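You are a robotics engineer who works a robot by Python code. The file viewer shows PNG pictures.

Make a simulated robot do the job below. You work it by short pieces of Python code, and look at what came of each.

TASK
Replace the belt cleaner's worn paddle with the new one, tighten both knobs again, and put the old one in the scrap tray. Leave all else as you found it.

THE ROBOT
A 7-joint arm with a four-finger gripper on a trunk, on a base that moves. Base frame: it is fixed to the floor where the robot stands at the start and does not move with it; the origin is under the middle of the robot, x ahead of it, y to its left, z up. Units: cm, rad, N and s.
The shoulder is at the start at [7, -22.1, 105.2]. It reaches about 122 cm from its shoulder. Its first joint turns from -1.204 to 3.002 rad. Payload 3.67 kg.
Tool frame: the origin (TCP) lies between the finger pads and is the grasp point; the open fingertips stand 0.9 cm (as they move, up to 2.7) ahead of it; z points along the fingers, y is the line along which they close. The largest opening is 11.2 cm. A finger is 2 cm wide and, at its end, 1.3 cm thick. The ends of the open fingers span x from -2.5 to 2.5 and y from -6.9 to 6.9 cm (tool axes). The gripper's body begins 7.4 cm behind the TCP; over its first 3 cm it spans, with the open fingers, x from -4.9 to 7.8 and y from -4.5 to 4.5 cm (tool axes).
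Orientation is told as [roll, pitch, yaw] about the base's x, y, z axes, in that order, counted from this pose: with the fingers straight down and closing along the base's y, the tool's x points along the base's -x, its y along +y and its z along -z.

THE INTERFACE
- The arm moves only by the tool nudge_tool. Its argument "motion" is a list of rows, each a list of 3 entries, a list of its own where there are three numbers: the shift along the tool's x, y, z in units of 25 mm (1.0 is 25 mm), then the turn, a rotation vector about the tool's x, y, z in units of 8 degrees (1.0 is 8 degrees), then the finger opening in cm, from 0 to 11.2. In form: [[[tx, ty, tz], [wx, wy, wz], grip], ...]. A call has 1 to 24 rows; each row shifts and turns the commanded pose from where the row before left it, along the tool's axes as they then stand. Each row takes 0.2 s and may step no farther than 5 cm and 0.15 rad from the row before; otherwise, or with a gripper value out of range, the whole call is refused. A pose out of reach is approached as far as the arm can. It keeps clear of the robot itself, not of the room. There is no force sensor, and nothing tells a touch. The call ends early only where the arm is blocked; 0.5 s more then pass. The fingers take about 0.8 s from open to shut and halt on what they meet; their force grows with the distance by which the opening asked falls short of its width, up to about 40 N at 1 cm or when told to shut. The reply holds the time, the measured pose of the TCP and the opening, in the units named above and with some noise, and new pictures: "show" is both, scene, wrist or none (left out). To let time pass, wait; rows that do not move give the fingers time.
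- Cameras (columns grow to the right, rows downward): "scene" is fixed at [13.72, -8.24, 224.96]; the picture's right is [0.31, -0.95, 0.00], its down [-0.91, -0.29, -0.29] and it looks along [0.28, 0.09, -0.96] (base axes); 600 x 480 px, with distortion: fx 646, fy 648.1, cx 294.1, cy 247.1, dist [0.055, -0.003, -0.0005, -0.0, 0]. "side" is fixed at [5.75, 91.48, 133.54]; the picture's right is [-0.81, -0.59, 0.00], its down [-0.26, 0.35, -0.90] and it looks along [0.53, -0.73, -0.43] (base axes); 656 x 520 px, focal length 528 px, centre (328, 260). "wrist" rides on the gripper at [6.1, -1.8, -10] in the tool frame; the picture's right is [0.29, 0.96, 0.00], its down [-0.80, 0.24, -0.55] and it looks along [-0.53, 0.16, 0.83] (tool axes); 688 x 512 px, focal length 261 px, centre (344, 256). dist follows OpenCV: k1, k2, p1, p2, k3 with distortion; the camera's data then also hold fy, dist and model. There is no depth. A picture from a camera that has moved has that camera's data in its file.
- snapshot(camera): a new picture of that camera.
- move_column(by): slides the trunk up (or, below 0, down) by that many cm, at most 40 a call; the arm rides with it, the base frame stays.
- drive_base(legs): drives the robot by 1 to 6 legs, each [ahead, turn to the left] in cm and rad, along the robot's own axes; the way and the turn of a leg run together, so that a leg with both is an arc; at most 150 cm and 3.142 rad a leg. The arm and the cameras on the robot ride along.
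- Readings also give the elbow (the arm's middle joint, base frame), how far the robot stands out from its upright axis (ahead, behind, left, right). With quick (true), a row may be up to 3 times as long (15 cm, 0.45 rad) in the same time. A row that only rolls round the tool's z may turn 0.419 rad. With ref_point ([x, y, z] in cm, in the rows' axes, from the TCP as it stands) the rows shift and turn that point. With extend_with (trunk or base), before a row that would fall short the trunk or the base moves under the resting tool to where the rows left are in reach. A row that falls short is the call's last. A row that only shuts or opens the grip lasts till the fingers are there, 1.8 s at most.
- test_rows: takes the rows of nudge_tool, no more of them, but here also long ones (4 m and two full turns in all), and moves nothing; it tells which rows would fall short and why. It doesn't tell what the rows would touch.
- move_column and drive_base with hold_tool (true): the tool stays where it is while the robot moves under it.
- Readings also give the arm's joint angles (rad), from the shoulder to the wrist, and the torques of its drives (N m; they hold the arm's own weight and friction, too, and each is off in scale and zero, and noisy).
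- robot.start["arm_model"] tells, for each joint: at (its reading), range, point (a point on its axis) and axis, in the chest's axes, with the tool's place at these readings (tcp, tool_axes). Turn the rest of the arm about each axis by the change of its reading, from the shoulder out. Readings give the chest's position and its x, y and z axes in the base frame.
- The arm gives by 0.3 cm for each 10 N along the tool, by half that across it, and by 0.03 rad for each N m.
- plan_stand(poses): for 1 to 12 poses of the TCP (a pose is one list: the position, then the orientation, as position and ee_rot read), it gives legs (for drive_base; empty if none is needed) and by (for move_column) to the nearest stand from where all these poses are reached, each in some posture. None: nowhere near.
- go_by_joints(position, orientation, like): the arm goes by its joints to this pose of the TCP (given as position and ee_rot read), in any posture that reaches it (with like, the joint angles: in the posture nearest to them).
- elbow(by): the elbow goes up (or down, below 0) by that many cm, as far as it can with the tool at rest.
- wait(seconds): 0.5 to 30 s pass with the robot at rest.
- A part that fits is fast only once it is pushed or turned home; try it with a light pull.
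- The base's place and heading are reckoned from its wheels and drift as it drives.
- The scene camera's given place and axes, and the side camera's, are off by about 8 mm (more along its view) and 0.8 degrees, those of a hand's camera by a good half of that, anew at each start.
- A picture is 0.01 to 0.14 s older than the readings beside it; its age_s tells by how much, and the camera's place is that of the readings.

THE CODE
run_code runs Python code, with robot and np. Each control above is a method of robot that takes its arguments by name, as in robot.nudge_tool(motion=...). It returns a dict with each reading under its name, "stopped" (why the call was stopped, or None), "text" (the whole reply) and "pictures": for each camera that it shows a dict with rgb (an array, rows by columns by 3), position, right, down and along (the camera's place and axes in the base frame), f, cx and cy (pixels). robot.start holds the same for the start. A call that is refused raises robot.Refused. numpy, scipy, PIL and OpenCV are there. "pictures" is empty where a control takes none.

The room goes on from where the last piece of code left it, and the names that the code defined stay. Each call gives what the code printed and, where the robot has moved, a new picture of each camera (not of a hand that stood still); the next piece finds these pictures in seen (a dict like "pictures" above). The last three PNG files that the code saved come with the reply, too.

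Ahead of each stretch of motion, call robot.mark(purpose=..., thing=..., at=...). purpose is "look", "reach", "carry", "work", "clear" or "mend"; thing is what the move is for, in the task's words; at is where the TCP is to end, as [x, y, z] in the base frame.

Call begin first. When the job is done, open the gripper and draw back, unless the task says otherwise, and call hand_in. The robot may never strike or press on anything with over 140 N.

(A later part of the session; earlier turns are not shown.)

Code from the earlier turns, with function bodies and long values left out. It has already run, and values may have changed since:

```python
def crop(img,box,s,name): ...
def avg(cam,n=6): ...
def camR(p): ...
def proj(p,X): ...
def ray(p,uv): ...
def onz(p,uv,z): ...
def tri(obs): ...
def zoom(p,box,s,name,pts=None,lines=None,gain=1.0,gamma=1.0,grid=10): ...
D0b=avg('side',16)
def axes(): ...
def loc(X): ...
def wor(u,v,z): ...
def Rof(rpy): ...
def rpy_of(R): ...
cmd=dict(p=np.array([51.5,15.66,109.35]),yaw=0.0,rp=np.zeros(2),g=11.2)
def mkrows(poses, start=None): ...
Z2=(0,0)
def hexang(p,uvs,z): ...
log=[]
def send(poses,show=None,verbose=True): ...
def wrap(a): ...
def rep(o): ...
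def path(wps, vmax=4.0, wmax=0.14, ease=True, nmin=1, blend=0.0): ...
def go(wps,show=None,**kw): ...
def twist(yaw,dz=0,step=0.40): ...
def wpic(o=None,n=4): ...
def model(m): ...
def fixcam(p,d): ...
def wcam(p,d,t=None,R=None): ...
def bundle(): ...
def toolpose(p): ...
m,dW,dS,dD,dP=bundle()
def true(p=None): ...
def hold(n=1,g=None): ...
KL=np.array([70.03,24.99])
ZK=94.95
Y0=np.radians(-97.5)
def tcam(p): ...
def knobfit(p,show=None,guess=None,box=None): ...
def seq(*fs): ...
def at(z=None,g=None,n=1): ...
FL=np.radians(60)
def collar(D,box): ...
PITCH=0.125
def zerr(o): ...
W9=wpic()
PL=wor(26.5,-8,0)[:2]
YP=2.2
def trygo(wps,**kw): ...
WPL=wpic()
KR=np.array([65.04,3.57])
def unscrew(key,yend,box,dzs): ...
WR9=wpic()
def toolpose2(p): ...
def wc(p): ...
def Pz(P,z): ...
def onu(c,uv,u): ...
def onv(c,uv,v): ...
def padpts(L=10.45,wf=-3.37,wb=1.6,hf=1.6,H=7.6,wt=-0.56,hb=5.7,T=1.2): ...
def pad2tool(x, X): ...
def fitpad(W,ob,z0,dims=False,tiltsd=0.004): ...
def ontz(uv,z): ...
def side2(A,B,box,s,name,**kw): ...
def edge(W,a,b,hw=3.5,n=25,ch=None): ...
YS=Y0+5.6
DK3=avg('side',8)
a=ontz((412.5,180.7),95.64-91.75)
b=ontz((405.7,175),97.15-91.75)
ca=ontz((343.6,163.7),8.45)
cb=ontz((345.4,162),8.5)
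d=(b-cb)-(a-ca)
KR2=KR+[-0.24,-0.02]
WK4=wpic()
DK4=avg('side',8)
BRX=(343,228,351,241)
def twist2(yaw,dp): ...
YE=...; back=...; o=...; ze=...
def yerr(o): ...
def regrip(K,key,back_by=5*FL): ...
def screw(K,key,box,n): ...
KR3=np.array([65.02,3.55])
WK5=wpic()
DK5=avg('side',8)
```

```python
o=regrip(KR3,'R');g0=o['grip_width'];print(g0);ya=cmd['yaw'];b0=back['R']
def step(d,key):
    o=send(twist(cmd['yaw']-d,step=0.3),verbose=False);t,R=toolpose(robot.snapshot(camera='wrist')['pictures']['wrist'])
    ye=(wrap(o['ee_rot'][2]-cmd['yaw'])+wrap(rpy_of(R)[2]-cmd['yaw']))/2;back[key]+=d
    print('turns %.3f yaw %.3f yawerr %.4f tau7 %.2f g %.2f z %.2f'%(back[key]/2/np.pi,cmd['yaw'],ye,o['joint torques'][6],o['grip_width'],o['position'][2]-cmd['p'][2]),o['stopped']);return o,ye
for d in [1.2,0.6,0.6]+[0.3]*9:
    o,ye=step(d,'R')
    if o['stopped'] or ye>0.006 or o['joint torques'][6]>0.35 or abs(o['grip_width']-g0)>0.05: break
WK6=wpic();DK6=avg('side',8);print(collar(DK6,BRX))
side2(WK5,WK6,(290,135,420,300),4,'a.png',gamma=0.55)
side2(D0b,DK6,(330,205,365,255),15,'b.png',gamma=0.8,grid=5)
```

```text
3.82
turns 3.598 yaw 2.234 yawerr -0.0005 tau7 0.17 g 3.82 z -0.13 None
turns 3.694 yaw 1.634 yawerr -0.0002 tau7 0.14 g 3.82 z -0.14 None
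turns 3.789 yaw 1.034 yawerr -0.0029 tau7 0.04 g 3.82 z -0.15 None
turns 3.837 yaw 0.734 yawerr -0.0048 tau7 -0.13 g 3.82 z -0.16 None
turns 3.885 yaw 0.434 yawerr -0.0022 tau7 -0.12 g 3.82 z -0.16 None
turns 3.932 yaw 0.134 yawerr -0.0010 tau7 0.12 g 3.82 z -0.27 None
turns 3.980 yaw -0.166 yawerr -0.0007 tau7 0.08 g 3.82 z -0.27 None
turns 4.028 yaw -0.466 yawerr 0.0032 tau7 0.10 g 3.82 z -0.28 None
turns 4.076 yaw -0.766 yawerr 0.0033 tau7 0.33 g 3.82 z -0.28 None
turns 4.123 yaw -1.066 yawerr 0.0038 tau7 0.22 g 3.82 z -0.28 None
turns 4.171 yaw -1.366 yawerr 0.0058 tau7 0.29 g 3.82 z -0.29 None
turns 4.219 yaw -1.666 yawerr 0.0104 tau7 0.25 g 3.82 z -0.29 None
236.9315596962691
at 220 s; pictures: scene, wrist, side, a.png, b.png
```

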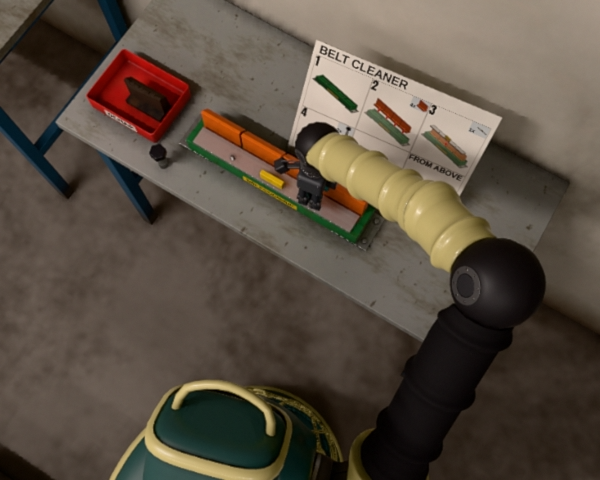

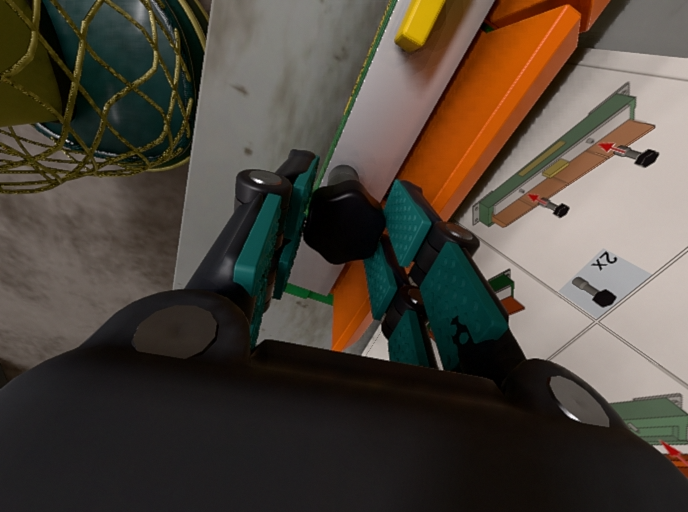

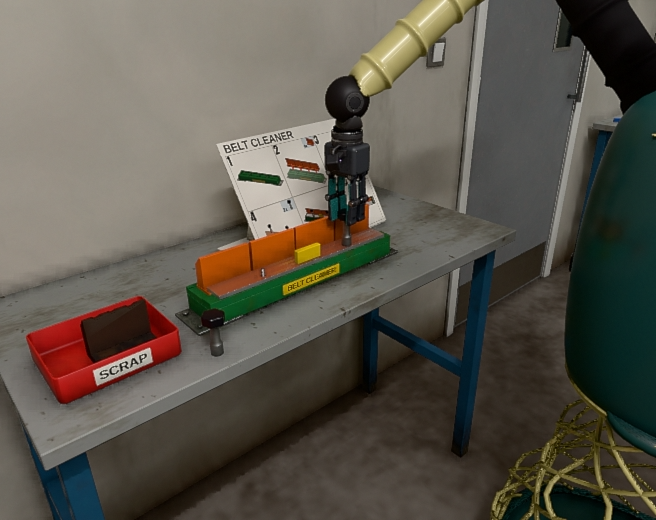

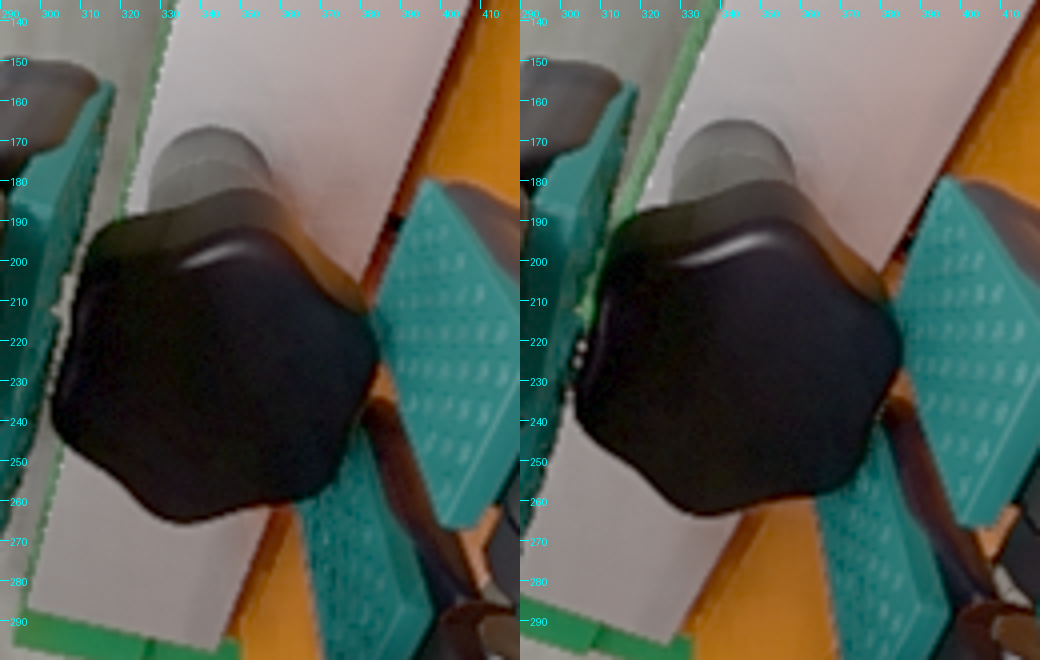

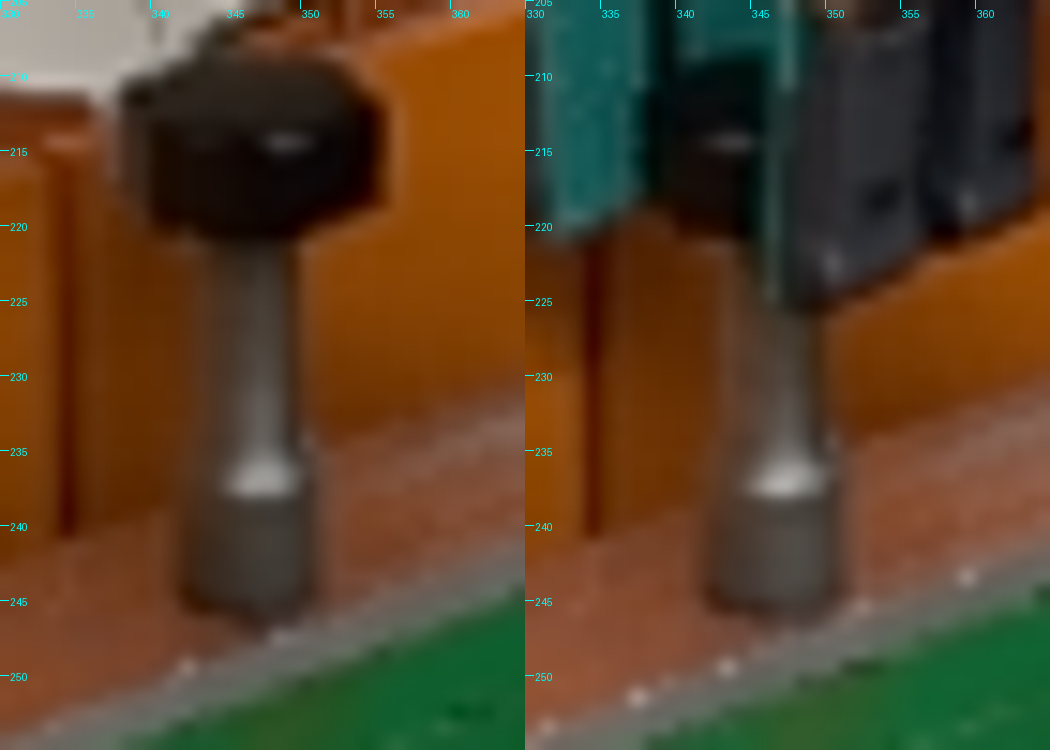

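```python
print(log[-1][1]['joint angles'],[l for l in log[-1][1]['text'].split('\n') if 'allow' in l])
for d in [0.15,0.15]:
    o,ye=step(d,'R')
    if o['stopped'] or ye>0.022 or abs(o['grip_width']-g0)>0.05: break
print(o['joint angles'])
WK7=wpic()
side2(WK6,WK7,(290,135,420,300),4,'a.png',gamma=0.55)
```

```text
[2.496, 0.14, 0.679, 1.894, -0.637, -0.888, 2.606] ["joints allow a turn about the tool's z of: [0.873, -6.109]"]
turns 4.243 yaw -1.816 yawerr 0.0161 tau7 0.52 g 3.82 z -0.29 None
turns 4.267 yaw -1.966 yawerr 0.0151 tau7 0.41 g 3.82 z -0.29 None
[2.566, 0.045, 0.578, 1.894, -0.459, -0.822, 2.758]
at 221 s; pictures: scene, wrist, side, a.png
```

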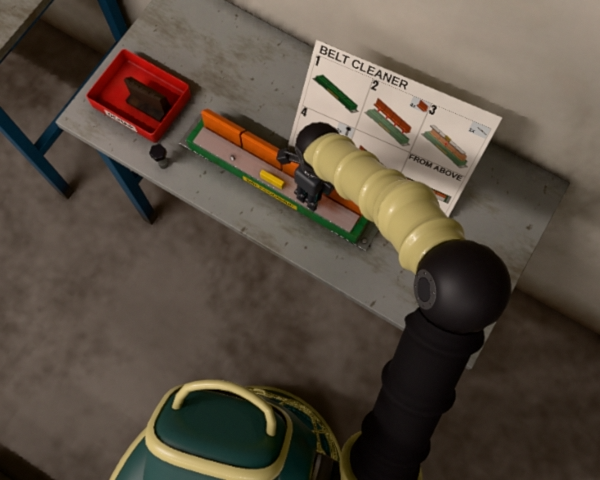

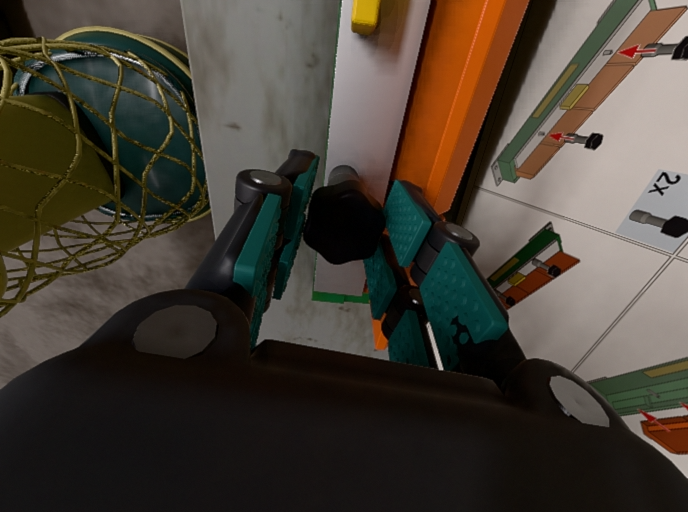

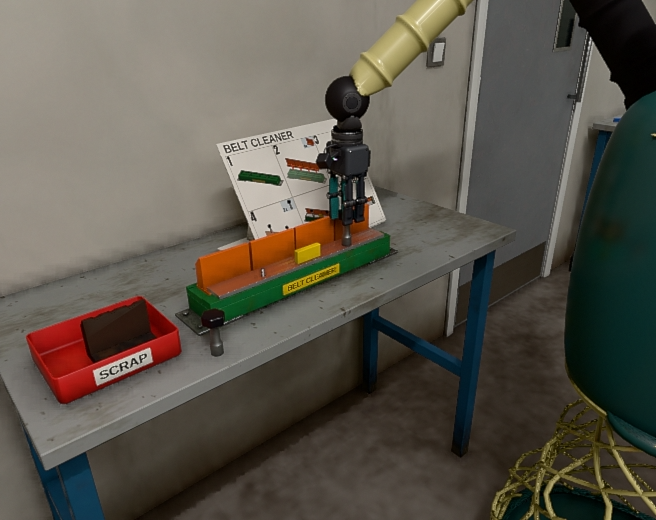

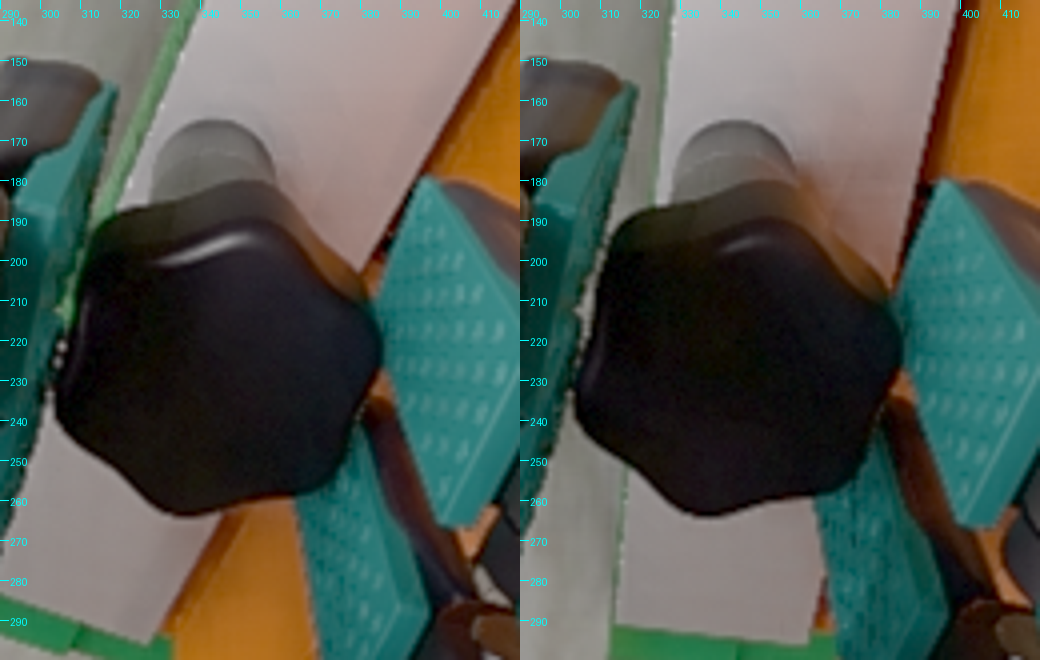

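```python
for d in [0.12,0.12,0.1]:
    o,ye=step(d,'R');print(o['joint angles'])
    if o['stopped'] or ye>0.026 or abs(o['grip_width']-g0)>0.05: break
WK8=wpic()
side2(WK7,WK8,(290,135,420,300),4,'a.png',gamma=0.55)
```

```text
turns 4.286 yaw -2.086 yawerr 0.0122 tau7 0.37 g 3.82 z -0.29 None
[2.597, -0.007, 0.525, 1.894, -0.356, -0.794, 2.791]
turns 4.305 yaw -2.206 yawerr 0.0145 tau7 0.64 g 3.82 z -0.29 None
[2.628, -0.065, 0.475, 1.894, -0.244, -0.775, 2.813]
turns 4.321 yaw -2.306 yawerr 0.0114 tau7 0.54 g 3.82 z -0.29 None
[2.656, -0.122, 0.428, 1.892, -0.133, -0.763, 2.826]
at 223 s; pictures: scene, wrist, side, a.png
```

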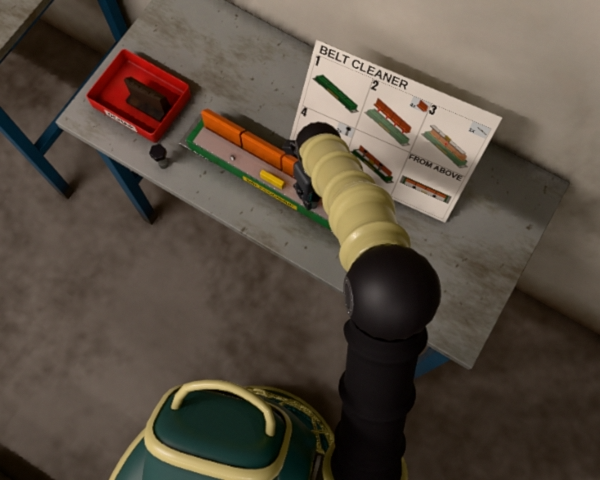

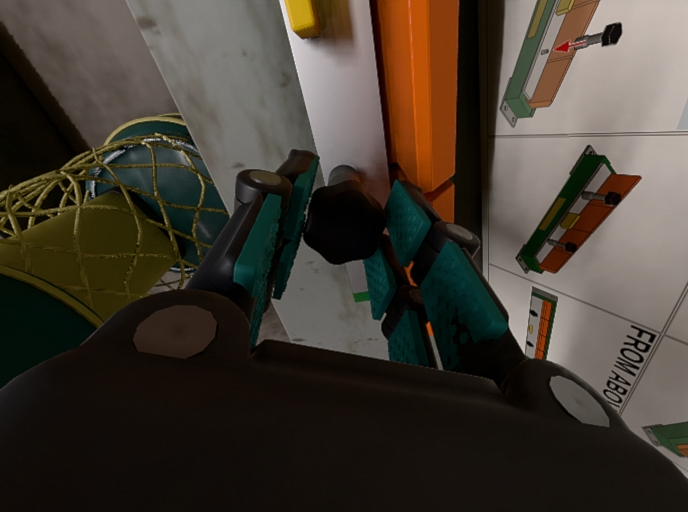

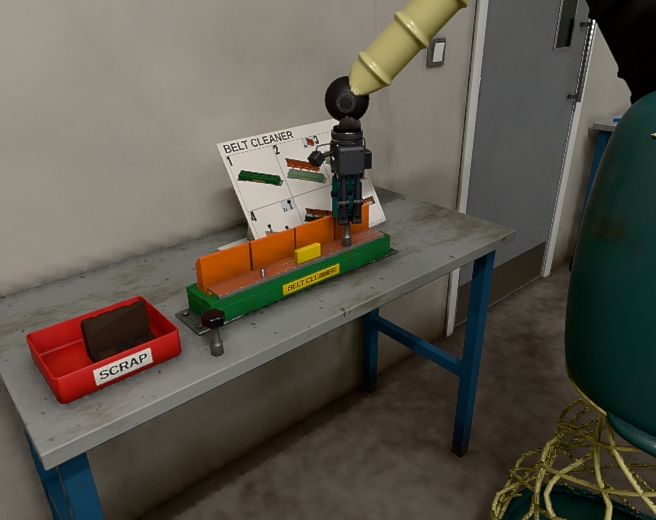

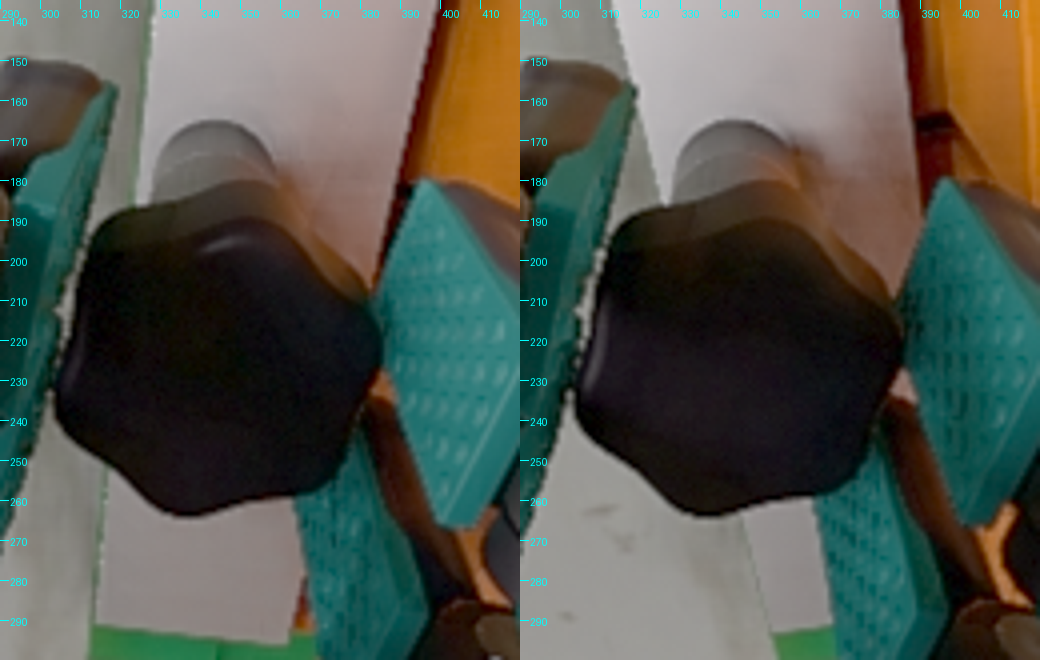

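```python
robot.mark(purpose='clear',thing='right knob',at=[*KR3,99])
o=send([(Pz(KR3,94.85),cmd['yaw']+0.012,Z2,3.9),(Pz(KR3,94.95),cmd['yaw']+0.012,Z2,5.2)],verbose=False)
YP2=YP-FL
robot.mark(purpose='reach',thing='left knob',at=[*PL,88.5])
o=go([dict(p=Pz(KR3,98.3),v=1.7),dict(p=wor(0,-3,99.5),yaw=-1.3),dict(p=wor(23,-7.6,96),yaw=0.85,g=5.6),dict(p=[*PL,92.6],yaw=YP2,v=2.0)],wmax=0.145,blend=0.5);t,e=true()
WL1=wpic()
side2(WPL,WL1,(290,135,400,245),5,'a.png',gamma=0.55)
```

```text
t 231.0 pos [65.91, 41.99, 92.24] err [ 0.14  0.03 -0.36] rot err [-0.003  0.002  0.001] g 5.53 
   q [2.033, -0.325, 1.175, 1.166, -0.932, -1.299, 0.155] tau [37.28, 18.83, 10.02, -13.16, -0.02, 0.1, 0.18]
   true [65.97 41.98 92.25] err [ 0.19  0.02 -0.35] rot err [-0.002  0.003  0.001]
at 231 s; pictures: scene, wrist, side, a.png
```

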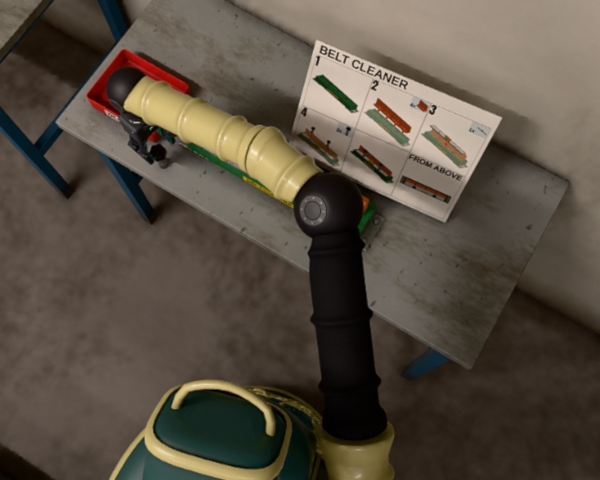

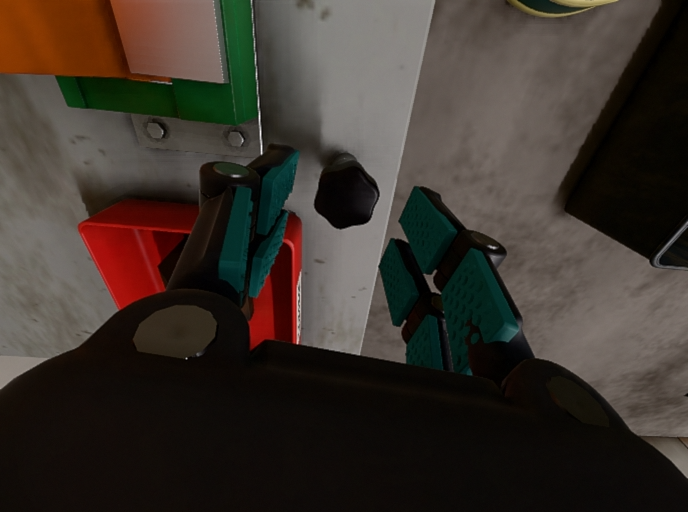

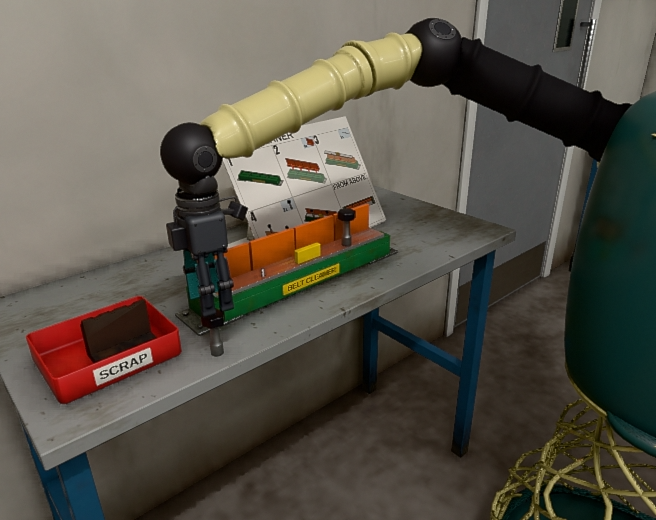

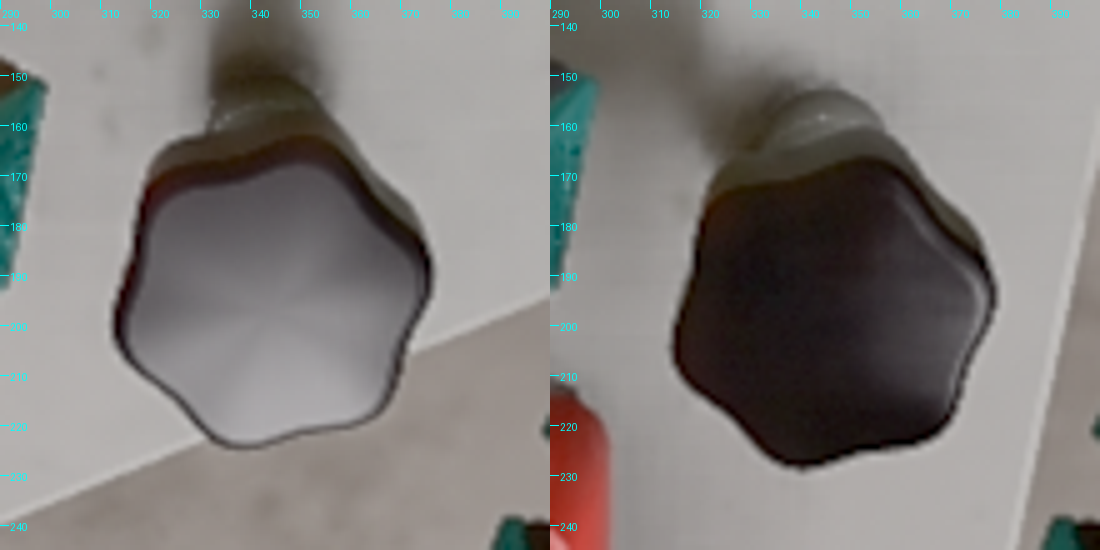

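```python
PL2=PL+[-0.1,0.06]
o=send(seq(lambda:path([dict(p=[*PL2,88.72],g=4.7)],vmax=1.6),lambda:at(g=3.9),lambda:at(g=0)));true()
WL2=wpic()
assert 3.6<o['grip_width']<3.95
robot.mark(purpose='carry',thing='left knob',at=[*KL,95.6])
KL2=KL+[-0.1,0.0]
o=go([dict(p=[*PL2,92],v=2),dict(p=wor(21.5,-6.5,97.8),yaw=2.4),dict(p=[*KL2,98.6],yaw=YS),dict(p=[*KL2,97.2],v=1.0)],vmax=3.5,wmax=0.145,blend=0.4);t,e=true()
WL3=wpic();DL3=avg('side',8)
side2(W9,WL3,(290,135,470,300),3.2,'a.png',gamma=0.55)
zoom(DL3,(245,235,280,285),18,'b.png',gamma=0.8,grid=5,lines=[proj(fixcam(DL3,dD),[wor(11,0,86.4),wor(11,0,94)])])
```

```text
t 232.9 pos [65.53, 42.07, 88.69] err [-0.14  0.05 -0.03] rot err [-0.005  0.002  0.001] g 3.8 
   q [1.997, -0.333, 1.148, 1.185, -0.958, -1.255, 0.175] tau [37.31, 17.21, 9.2, -12.19, -0.1, 0.16, 0.03]
   true [65.59 42.18 88.53] err [-0.08  0.16 -0.19] rot err [-0.003  0.002 -0.   ]
t 237.9 pos [69.95, 24.99, 97.1] err [ 0.02  0.   -0.1 ] rot err [-0.002 -0.001 -0.005] g 3.8 
   q [1.862, 0.056, 1.478, 1.447, -1.271, -1.532, -2.522] tau [41.17, 5.81, 13.54, -6.81, -0.1, 0.3, -0.03]
   true [69.91 25.18 97.08] err [-0.02  0.19 -0.12] rot err [-0.002  0.001 -0.004]
at 238 s; pictures: scene, wrist, side, a.png, b.png
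```

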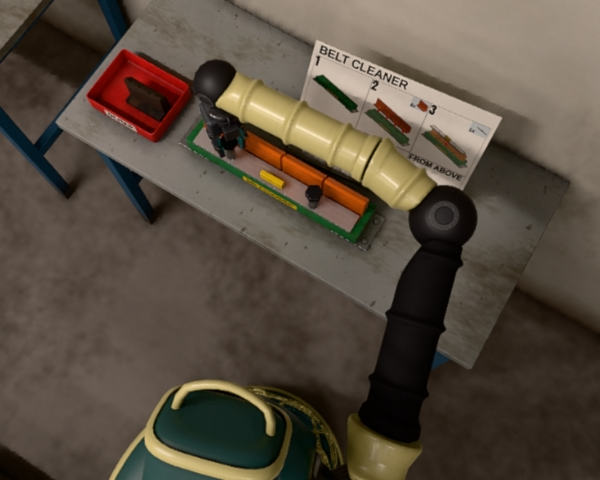

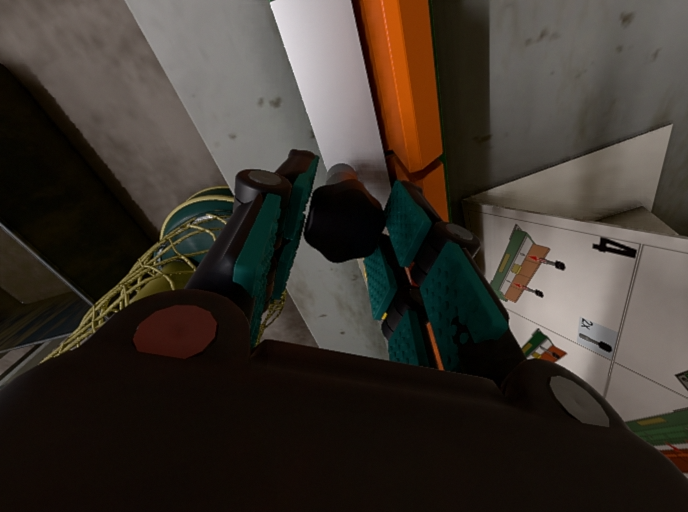

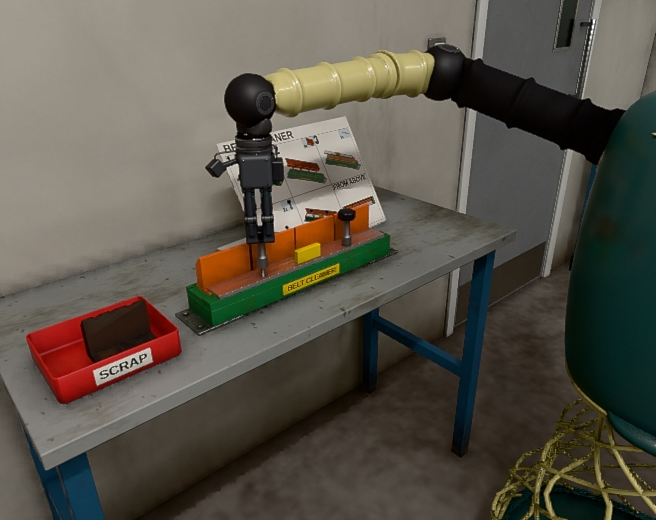

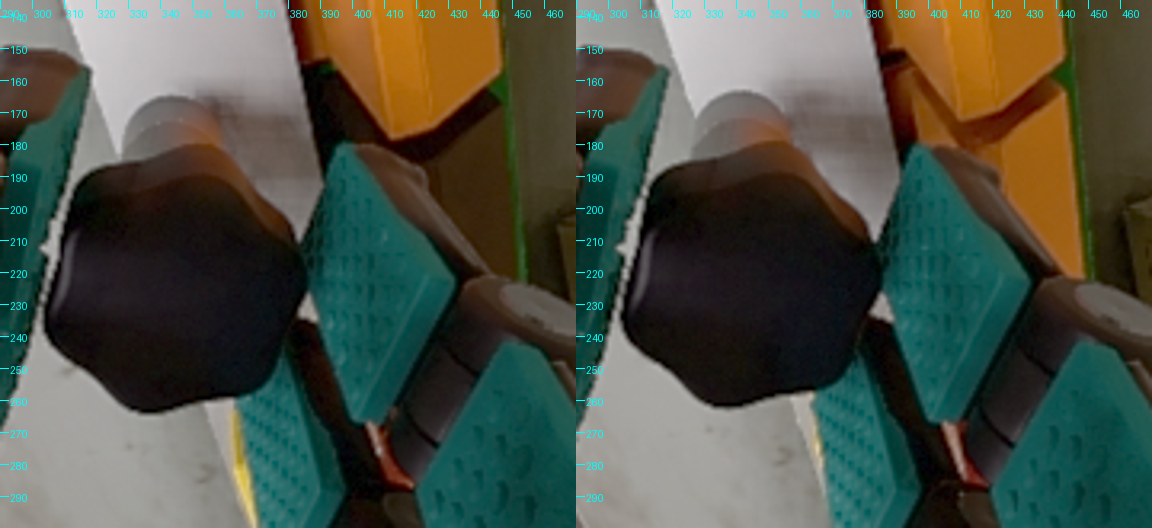

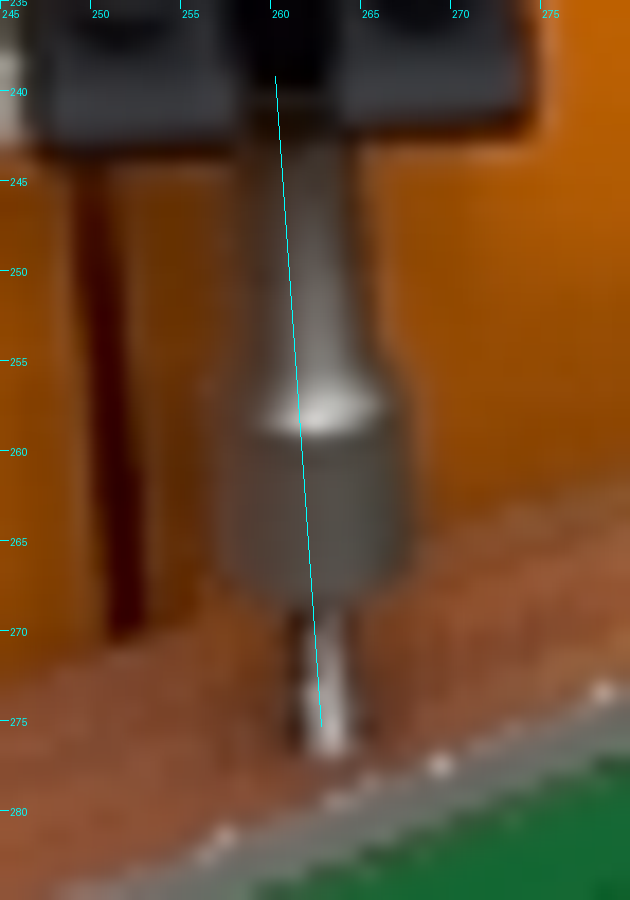

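```python
a=ontz((412.5,178.5),96.01-91.75);b=ontz((410,173),97.09-91.75)
ca=ontz((343.5,164.6),8.42);cb=ontz((341.6,163),8.52)
d=(b-cb)-(a-ca);d[2]=0;dw=Rof([0,0,YS])@d;print('tool',d,'world',dw)
KL3=KL2+np.clip(dw[:2],-0.2,0.2)*0.85
o=go([dict(p=[*KL3,96.95],v=0.3),dict(p=[*KL3,96.1])],vmax=0.35);ze=zerr(o);print(ze)
BLX=(259,258,268,272)
if ze<0.1:
    robot.mark(purpose='work',thing='left knob',at=[*KL,94.9])
    o=go([dict(p=[*KL3,95.15])],vmax=0.4);ze=zerr(o);print(ze,collar(avg('side',6),BLX),collar(D0b,BLX))
WL4=wpic();DL4=avg('side',8)
side2(W9,WL4,(290,135,470,300),3.2,'a.png',gamma=0.55)
zoom(DL4,(245,235,280,285),18,'b.png',gamma=0.8,grid=5,lines=[proj(fixcam(DL3,dD),[wor(11,0,86.4),wor(11,0,94)])])
```

```text
tool [-0.025  0.246  0.   ] world [ 0.151 -0.196  0.   ]
t 239.1 pos [70.13, 24.9, 95.87] err [ 0.07  0.08 -0.23] rot err [-0.002 -0.001 -0.005] g 3.8 
   q [1.854, 0.058, 1.464, 1.452, -1.278, -1.517, -2.522] tau [42.05, 5.02, 14.31, -7.21, -0.09, 0.28, 0.14]
   true [70.18 25.01 95.87] err [ 0.13  0.19 -0.23] rot err [-0.003  0.001 -0.005]
-0.2298394370444612
t 240.1 pos [69.98, 24.92, 95.47] err [-0.08  0.1   0.32] rot err [-0.002  0.001 -0.005] g 3.8 
   q [1.852, 0.056, 1.457, 1.454, -1.279, -1.508, -2.522] tau [35.46, 6.62, 8.25, -4.82, -0.22, -0.85, -0.03]
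   true [69.99 25.08 95.35] err [-0.07  0.26  0.2 ] rot err [-0.001  0.002 -0.002]
0.26148899872957543 265.15337078355384 267.44862349330486
at 240 s; pictures: scene, wrist, side, a.png, b.png
```

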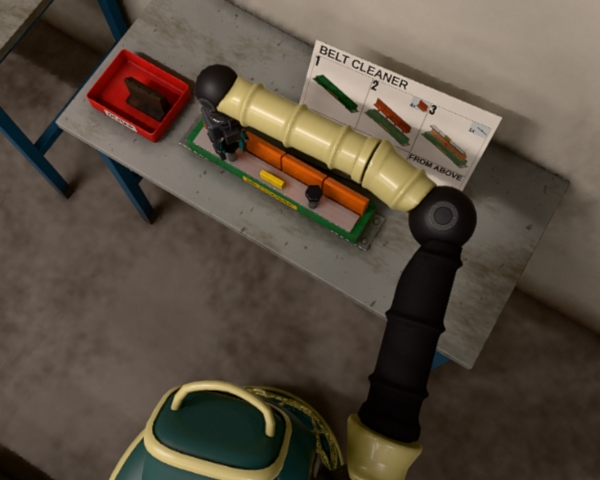

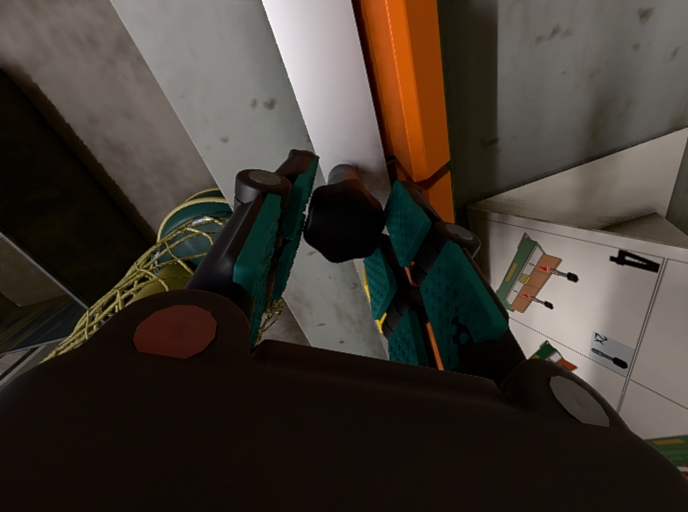

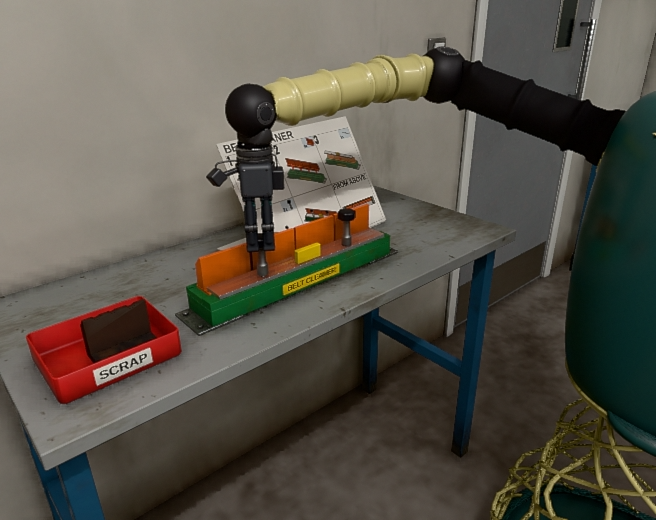

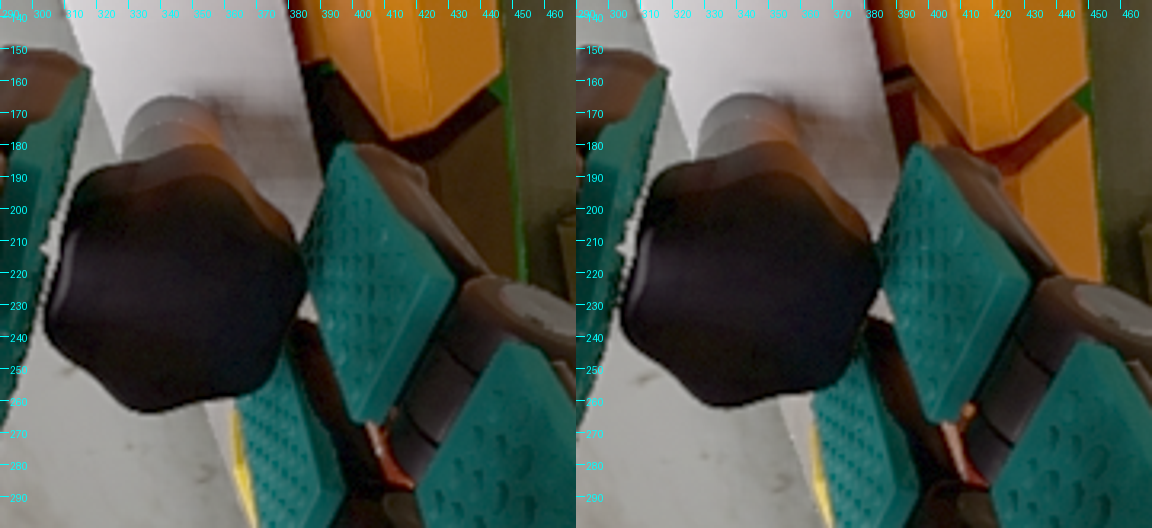

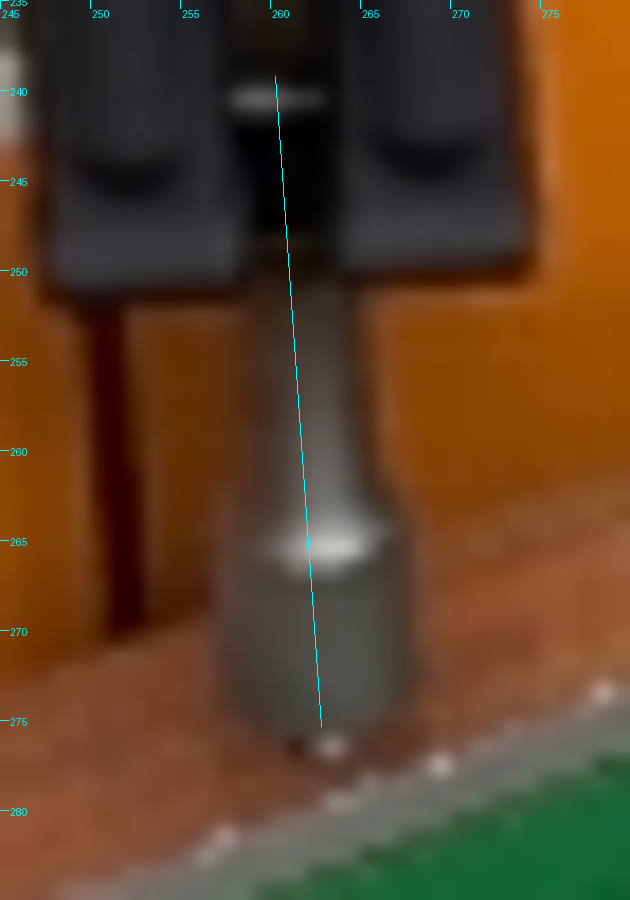

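```python
YE=Y0-0.2
o=send(twist2(YE,[*(KL-KL3),-0.1]));ze=zerr(o);back['L']=YS-YE;c1_=collar(avg('side',6),BLX);print(ze,c1_)
assert c1_>265.35 and not o['stopped']
screw(KL,'L',BLX,3)
WL5=wpic();DL5=avg('side',8)
zoom(WL5,(250,135,470,345),4,'a.png',gamma=0.55,grid=10)
side2(D0b,DL5,(245,232,280,285),15,'b.png',gamma=0.8,grid=5)
```

```text
t 243.7 pos [69.94, 25.09, 95.21] err [-0.09  0.1   0.16] rot err [0.001 0.005 0.003] g 3.8 
   q [2.428, -0.271, 0.677, 1.454, -0.307, -0.986, 2.751] tau [27.12, 18.04, 3.79, -13.78, 0.29, 0.83, -0.03]
   true [69.96 25.05 95.13] err [-0.07  0.06  0.08] rot err [0.001 0.005 0.004]
0.11965545663042576 265.79532967482714
t 251.7 pos [70.05, 25.02, 94.96] err [ 0.02  0.03 -0.25] rot err [ 0.001  0.006 -0.002] g 3.85 
   q [2.424, -0.264, 0.686, 1.461, -0.321, -0.983, 2.768] tau [32.67, 20.58, 5.03, -16.32, 0.51, -0.25, -0.01]
   true [69.98 24.89 94.9 ] err [-0.05 -0.1  -0.32] rot err [ 0.004  0.006 -0.001]
turns 1.756432003266326 grip 3.85 3.85 yaw err -0.0018 collar 266.1603892755709
t 259.6 pos [70.02, 25.07, 94.82] err [-0.01  0.08 -0.29] rot err [0.    0.004 0.001] g 3.85 
   q [2.405, -0.25, 0.707, 1.456, -0.36, -0.991, 2.791] tau [32.86, 25.05, 3.83, -17.92, 0.04, -0.57, -0.03]
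   true [70.   25.11 94.87] err [-0.03  0.12 -0.24] rot err [-0.001  0.007  0.003]
turns 2.5897653365996596 grip 3.85 3.85 yaw err 0.0016 collar 266.70358680314484
t 267.9 pos [69.89, 24.97, 94.81] err [-0.14 -0.02 -0.2 ] rot err [ 0.     0.004 -0.005] g 3.8 
   q [2.398, -0.241, 0.717, 1.457, -0.379, -0.997, 2.808] tau [32.0, 19.4, 4.57, -16.14, 0.2, 0.86, 0.03]
   true [70.1  25.17 94.76] err [ 0.07  0.18 -0.24] rot err [-0.     0.006 -0.005]
turns 3.423098669932993 grip 3.8 3.8 yaw err -0.005 collar 267.153346928636
at 268 s; pictures: scene, wrist, side, a.png, b.png
```

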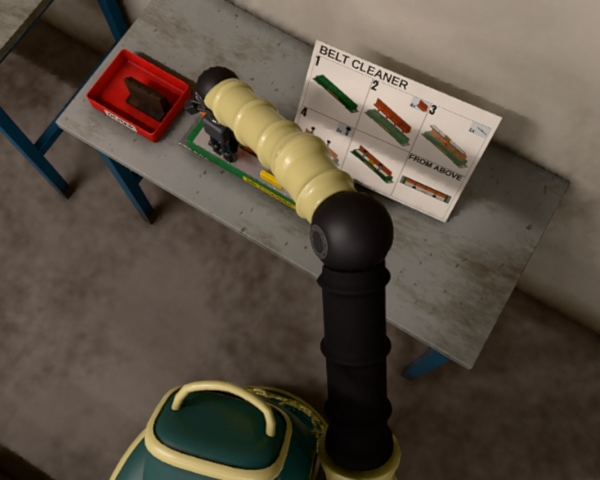

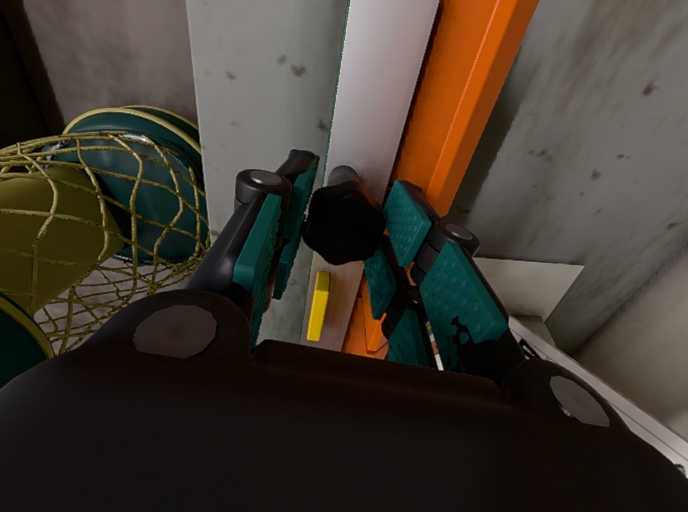

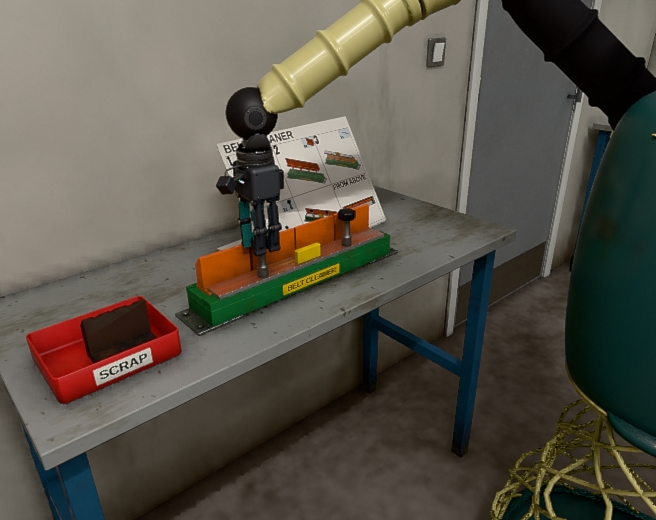

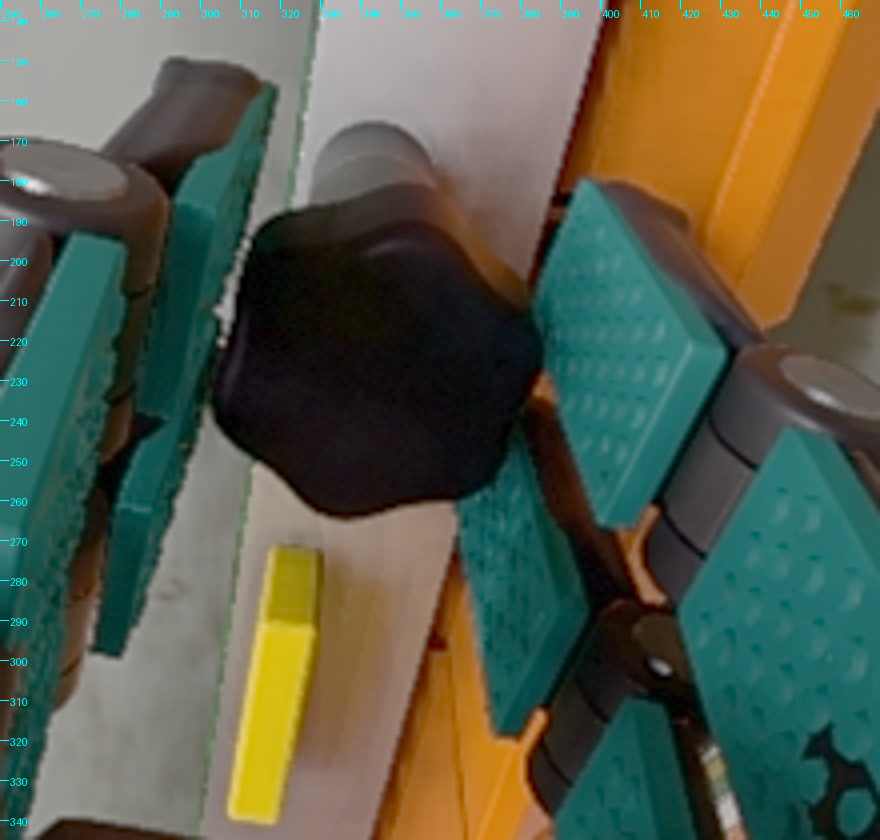

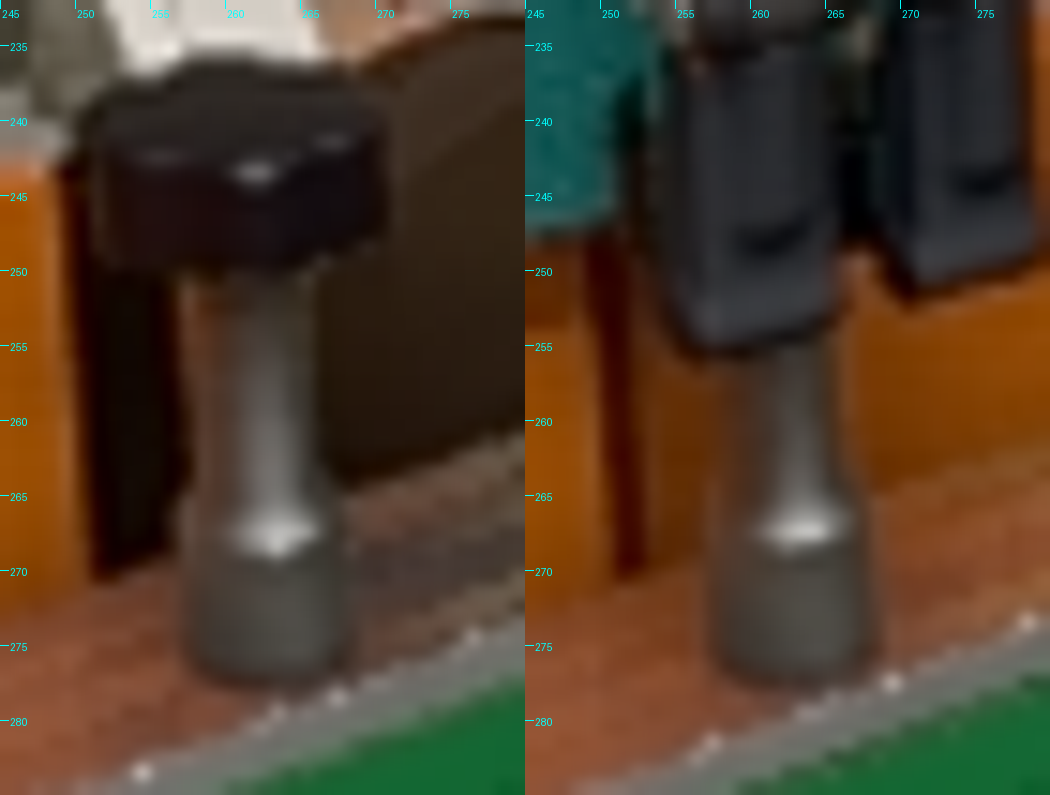

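```python
o=regrip(KL,'L');g0=o['grip_width'];print(g0)
o=send(twist(cmd['yaw']-3.5,dz=-0.15),verbose=False);back['L']+=3.5;print(back['L']/2/np.pi,yerr(o),o['joint torques'][6])
for d in [0.6,0.45,0.35,0.3]:
    o,ye=step(d,'L')
    if o['stopped'] or ye>0.02 or abs(o['grip_width']-g0)>0.05: break
print(o['joint angles'],[l for l in o['text'].split('\n') if 'allow' in l])
WL6=wpic();DL6=avg('side',8);print(collar(DL6,BLX))
side2(WL5,WL6,(290,135,420,300),4,'a.png',gamma=0.55)
side2(D0b,DL6,(245,232,280,285),15,'b.png',gamma=0.8,grid=5)
```

```text
3.83
   true [70.08 25.03 94.59] err [ 0.05  0.04 -0.29] rot err [ 0.002 -0.004 -0.   ]
3.980140970754627 -0.0008443119174035285 -0.03
turns 4.076 yaw -0.766 yawerr 0.0027 tau7 0.28 g 3.83 z -0.24 None
turns 4.147 yaw -1.216 yawerr 0.0023 tau7 0.10 g 3.83 z -0.25 None
turns 4.203 yaw -1.566 yawerr 0.0083 tau7 0.36 g 3.83 z -0.25 None
turns 4.251 yaw -1.866 yawerr 0.0112 tau7 0.56 g 3.83 z -0.26 None
[2.384, -0.229, 0.735, 1.459, -0.412, -1.0, 2.779] ["joints allow a turn about the tool's z of: [0.175, -6.283]"]
267.55863862717723
at 278 s; pictures: scene, wrist, side, a.png, b.png
```

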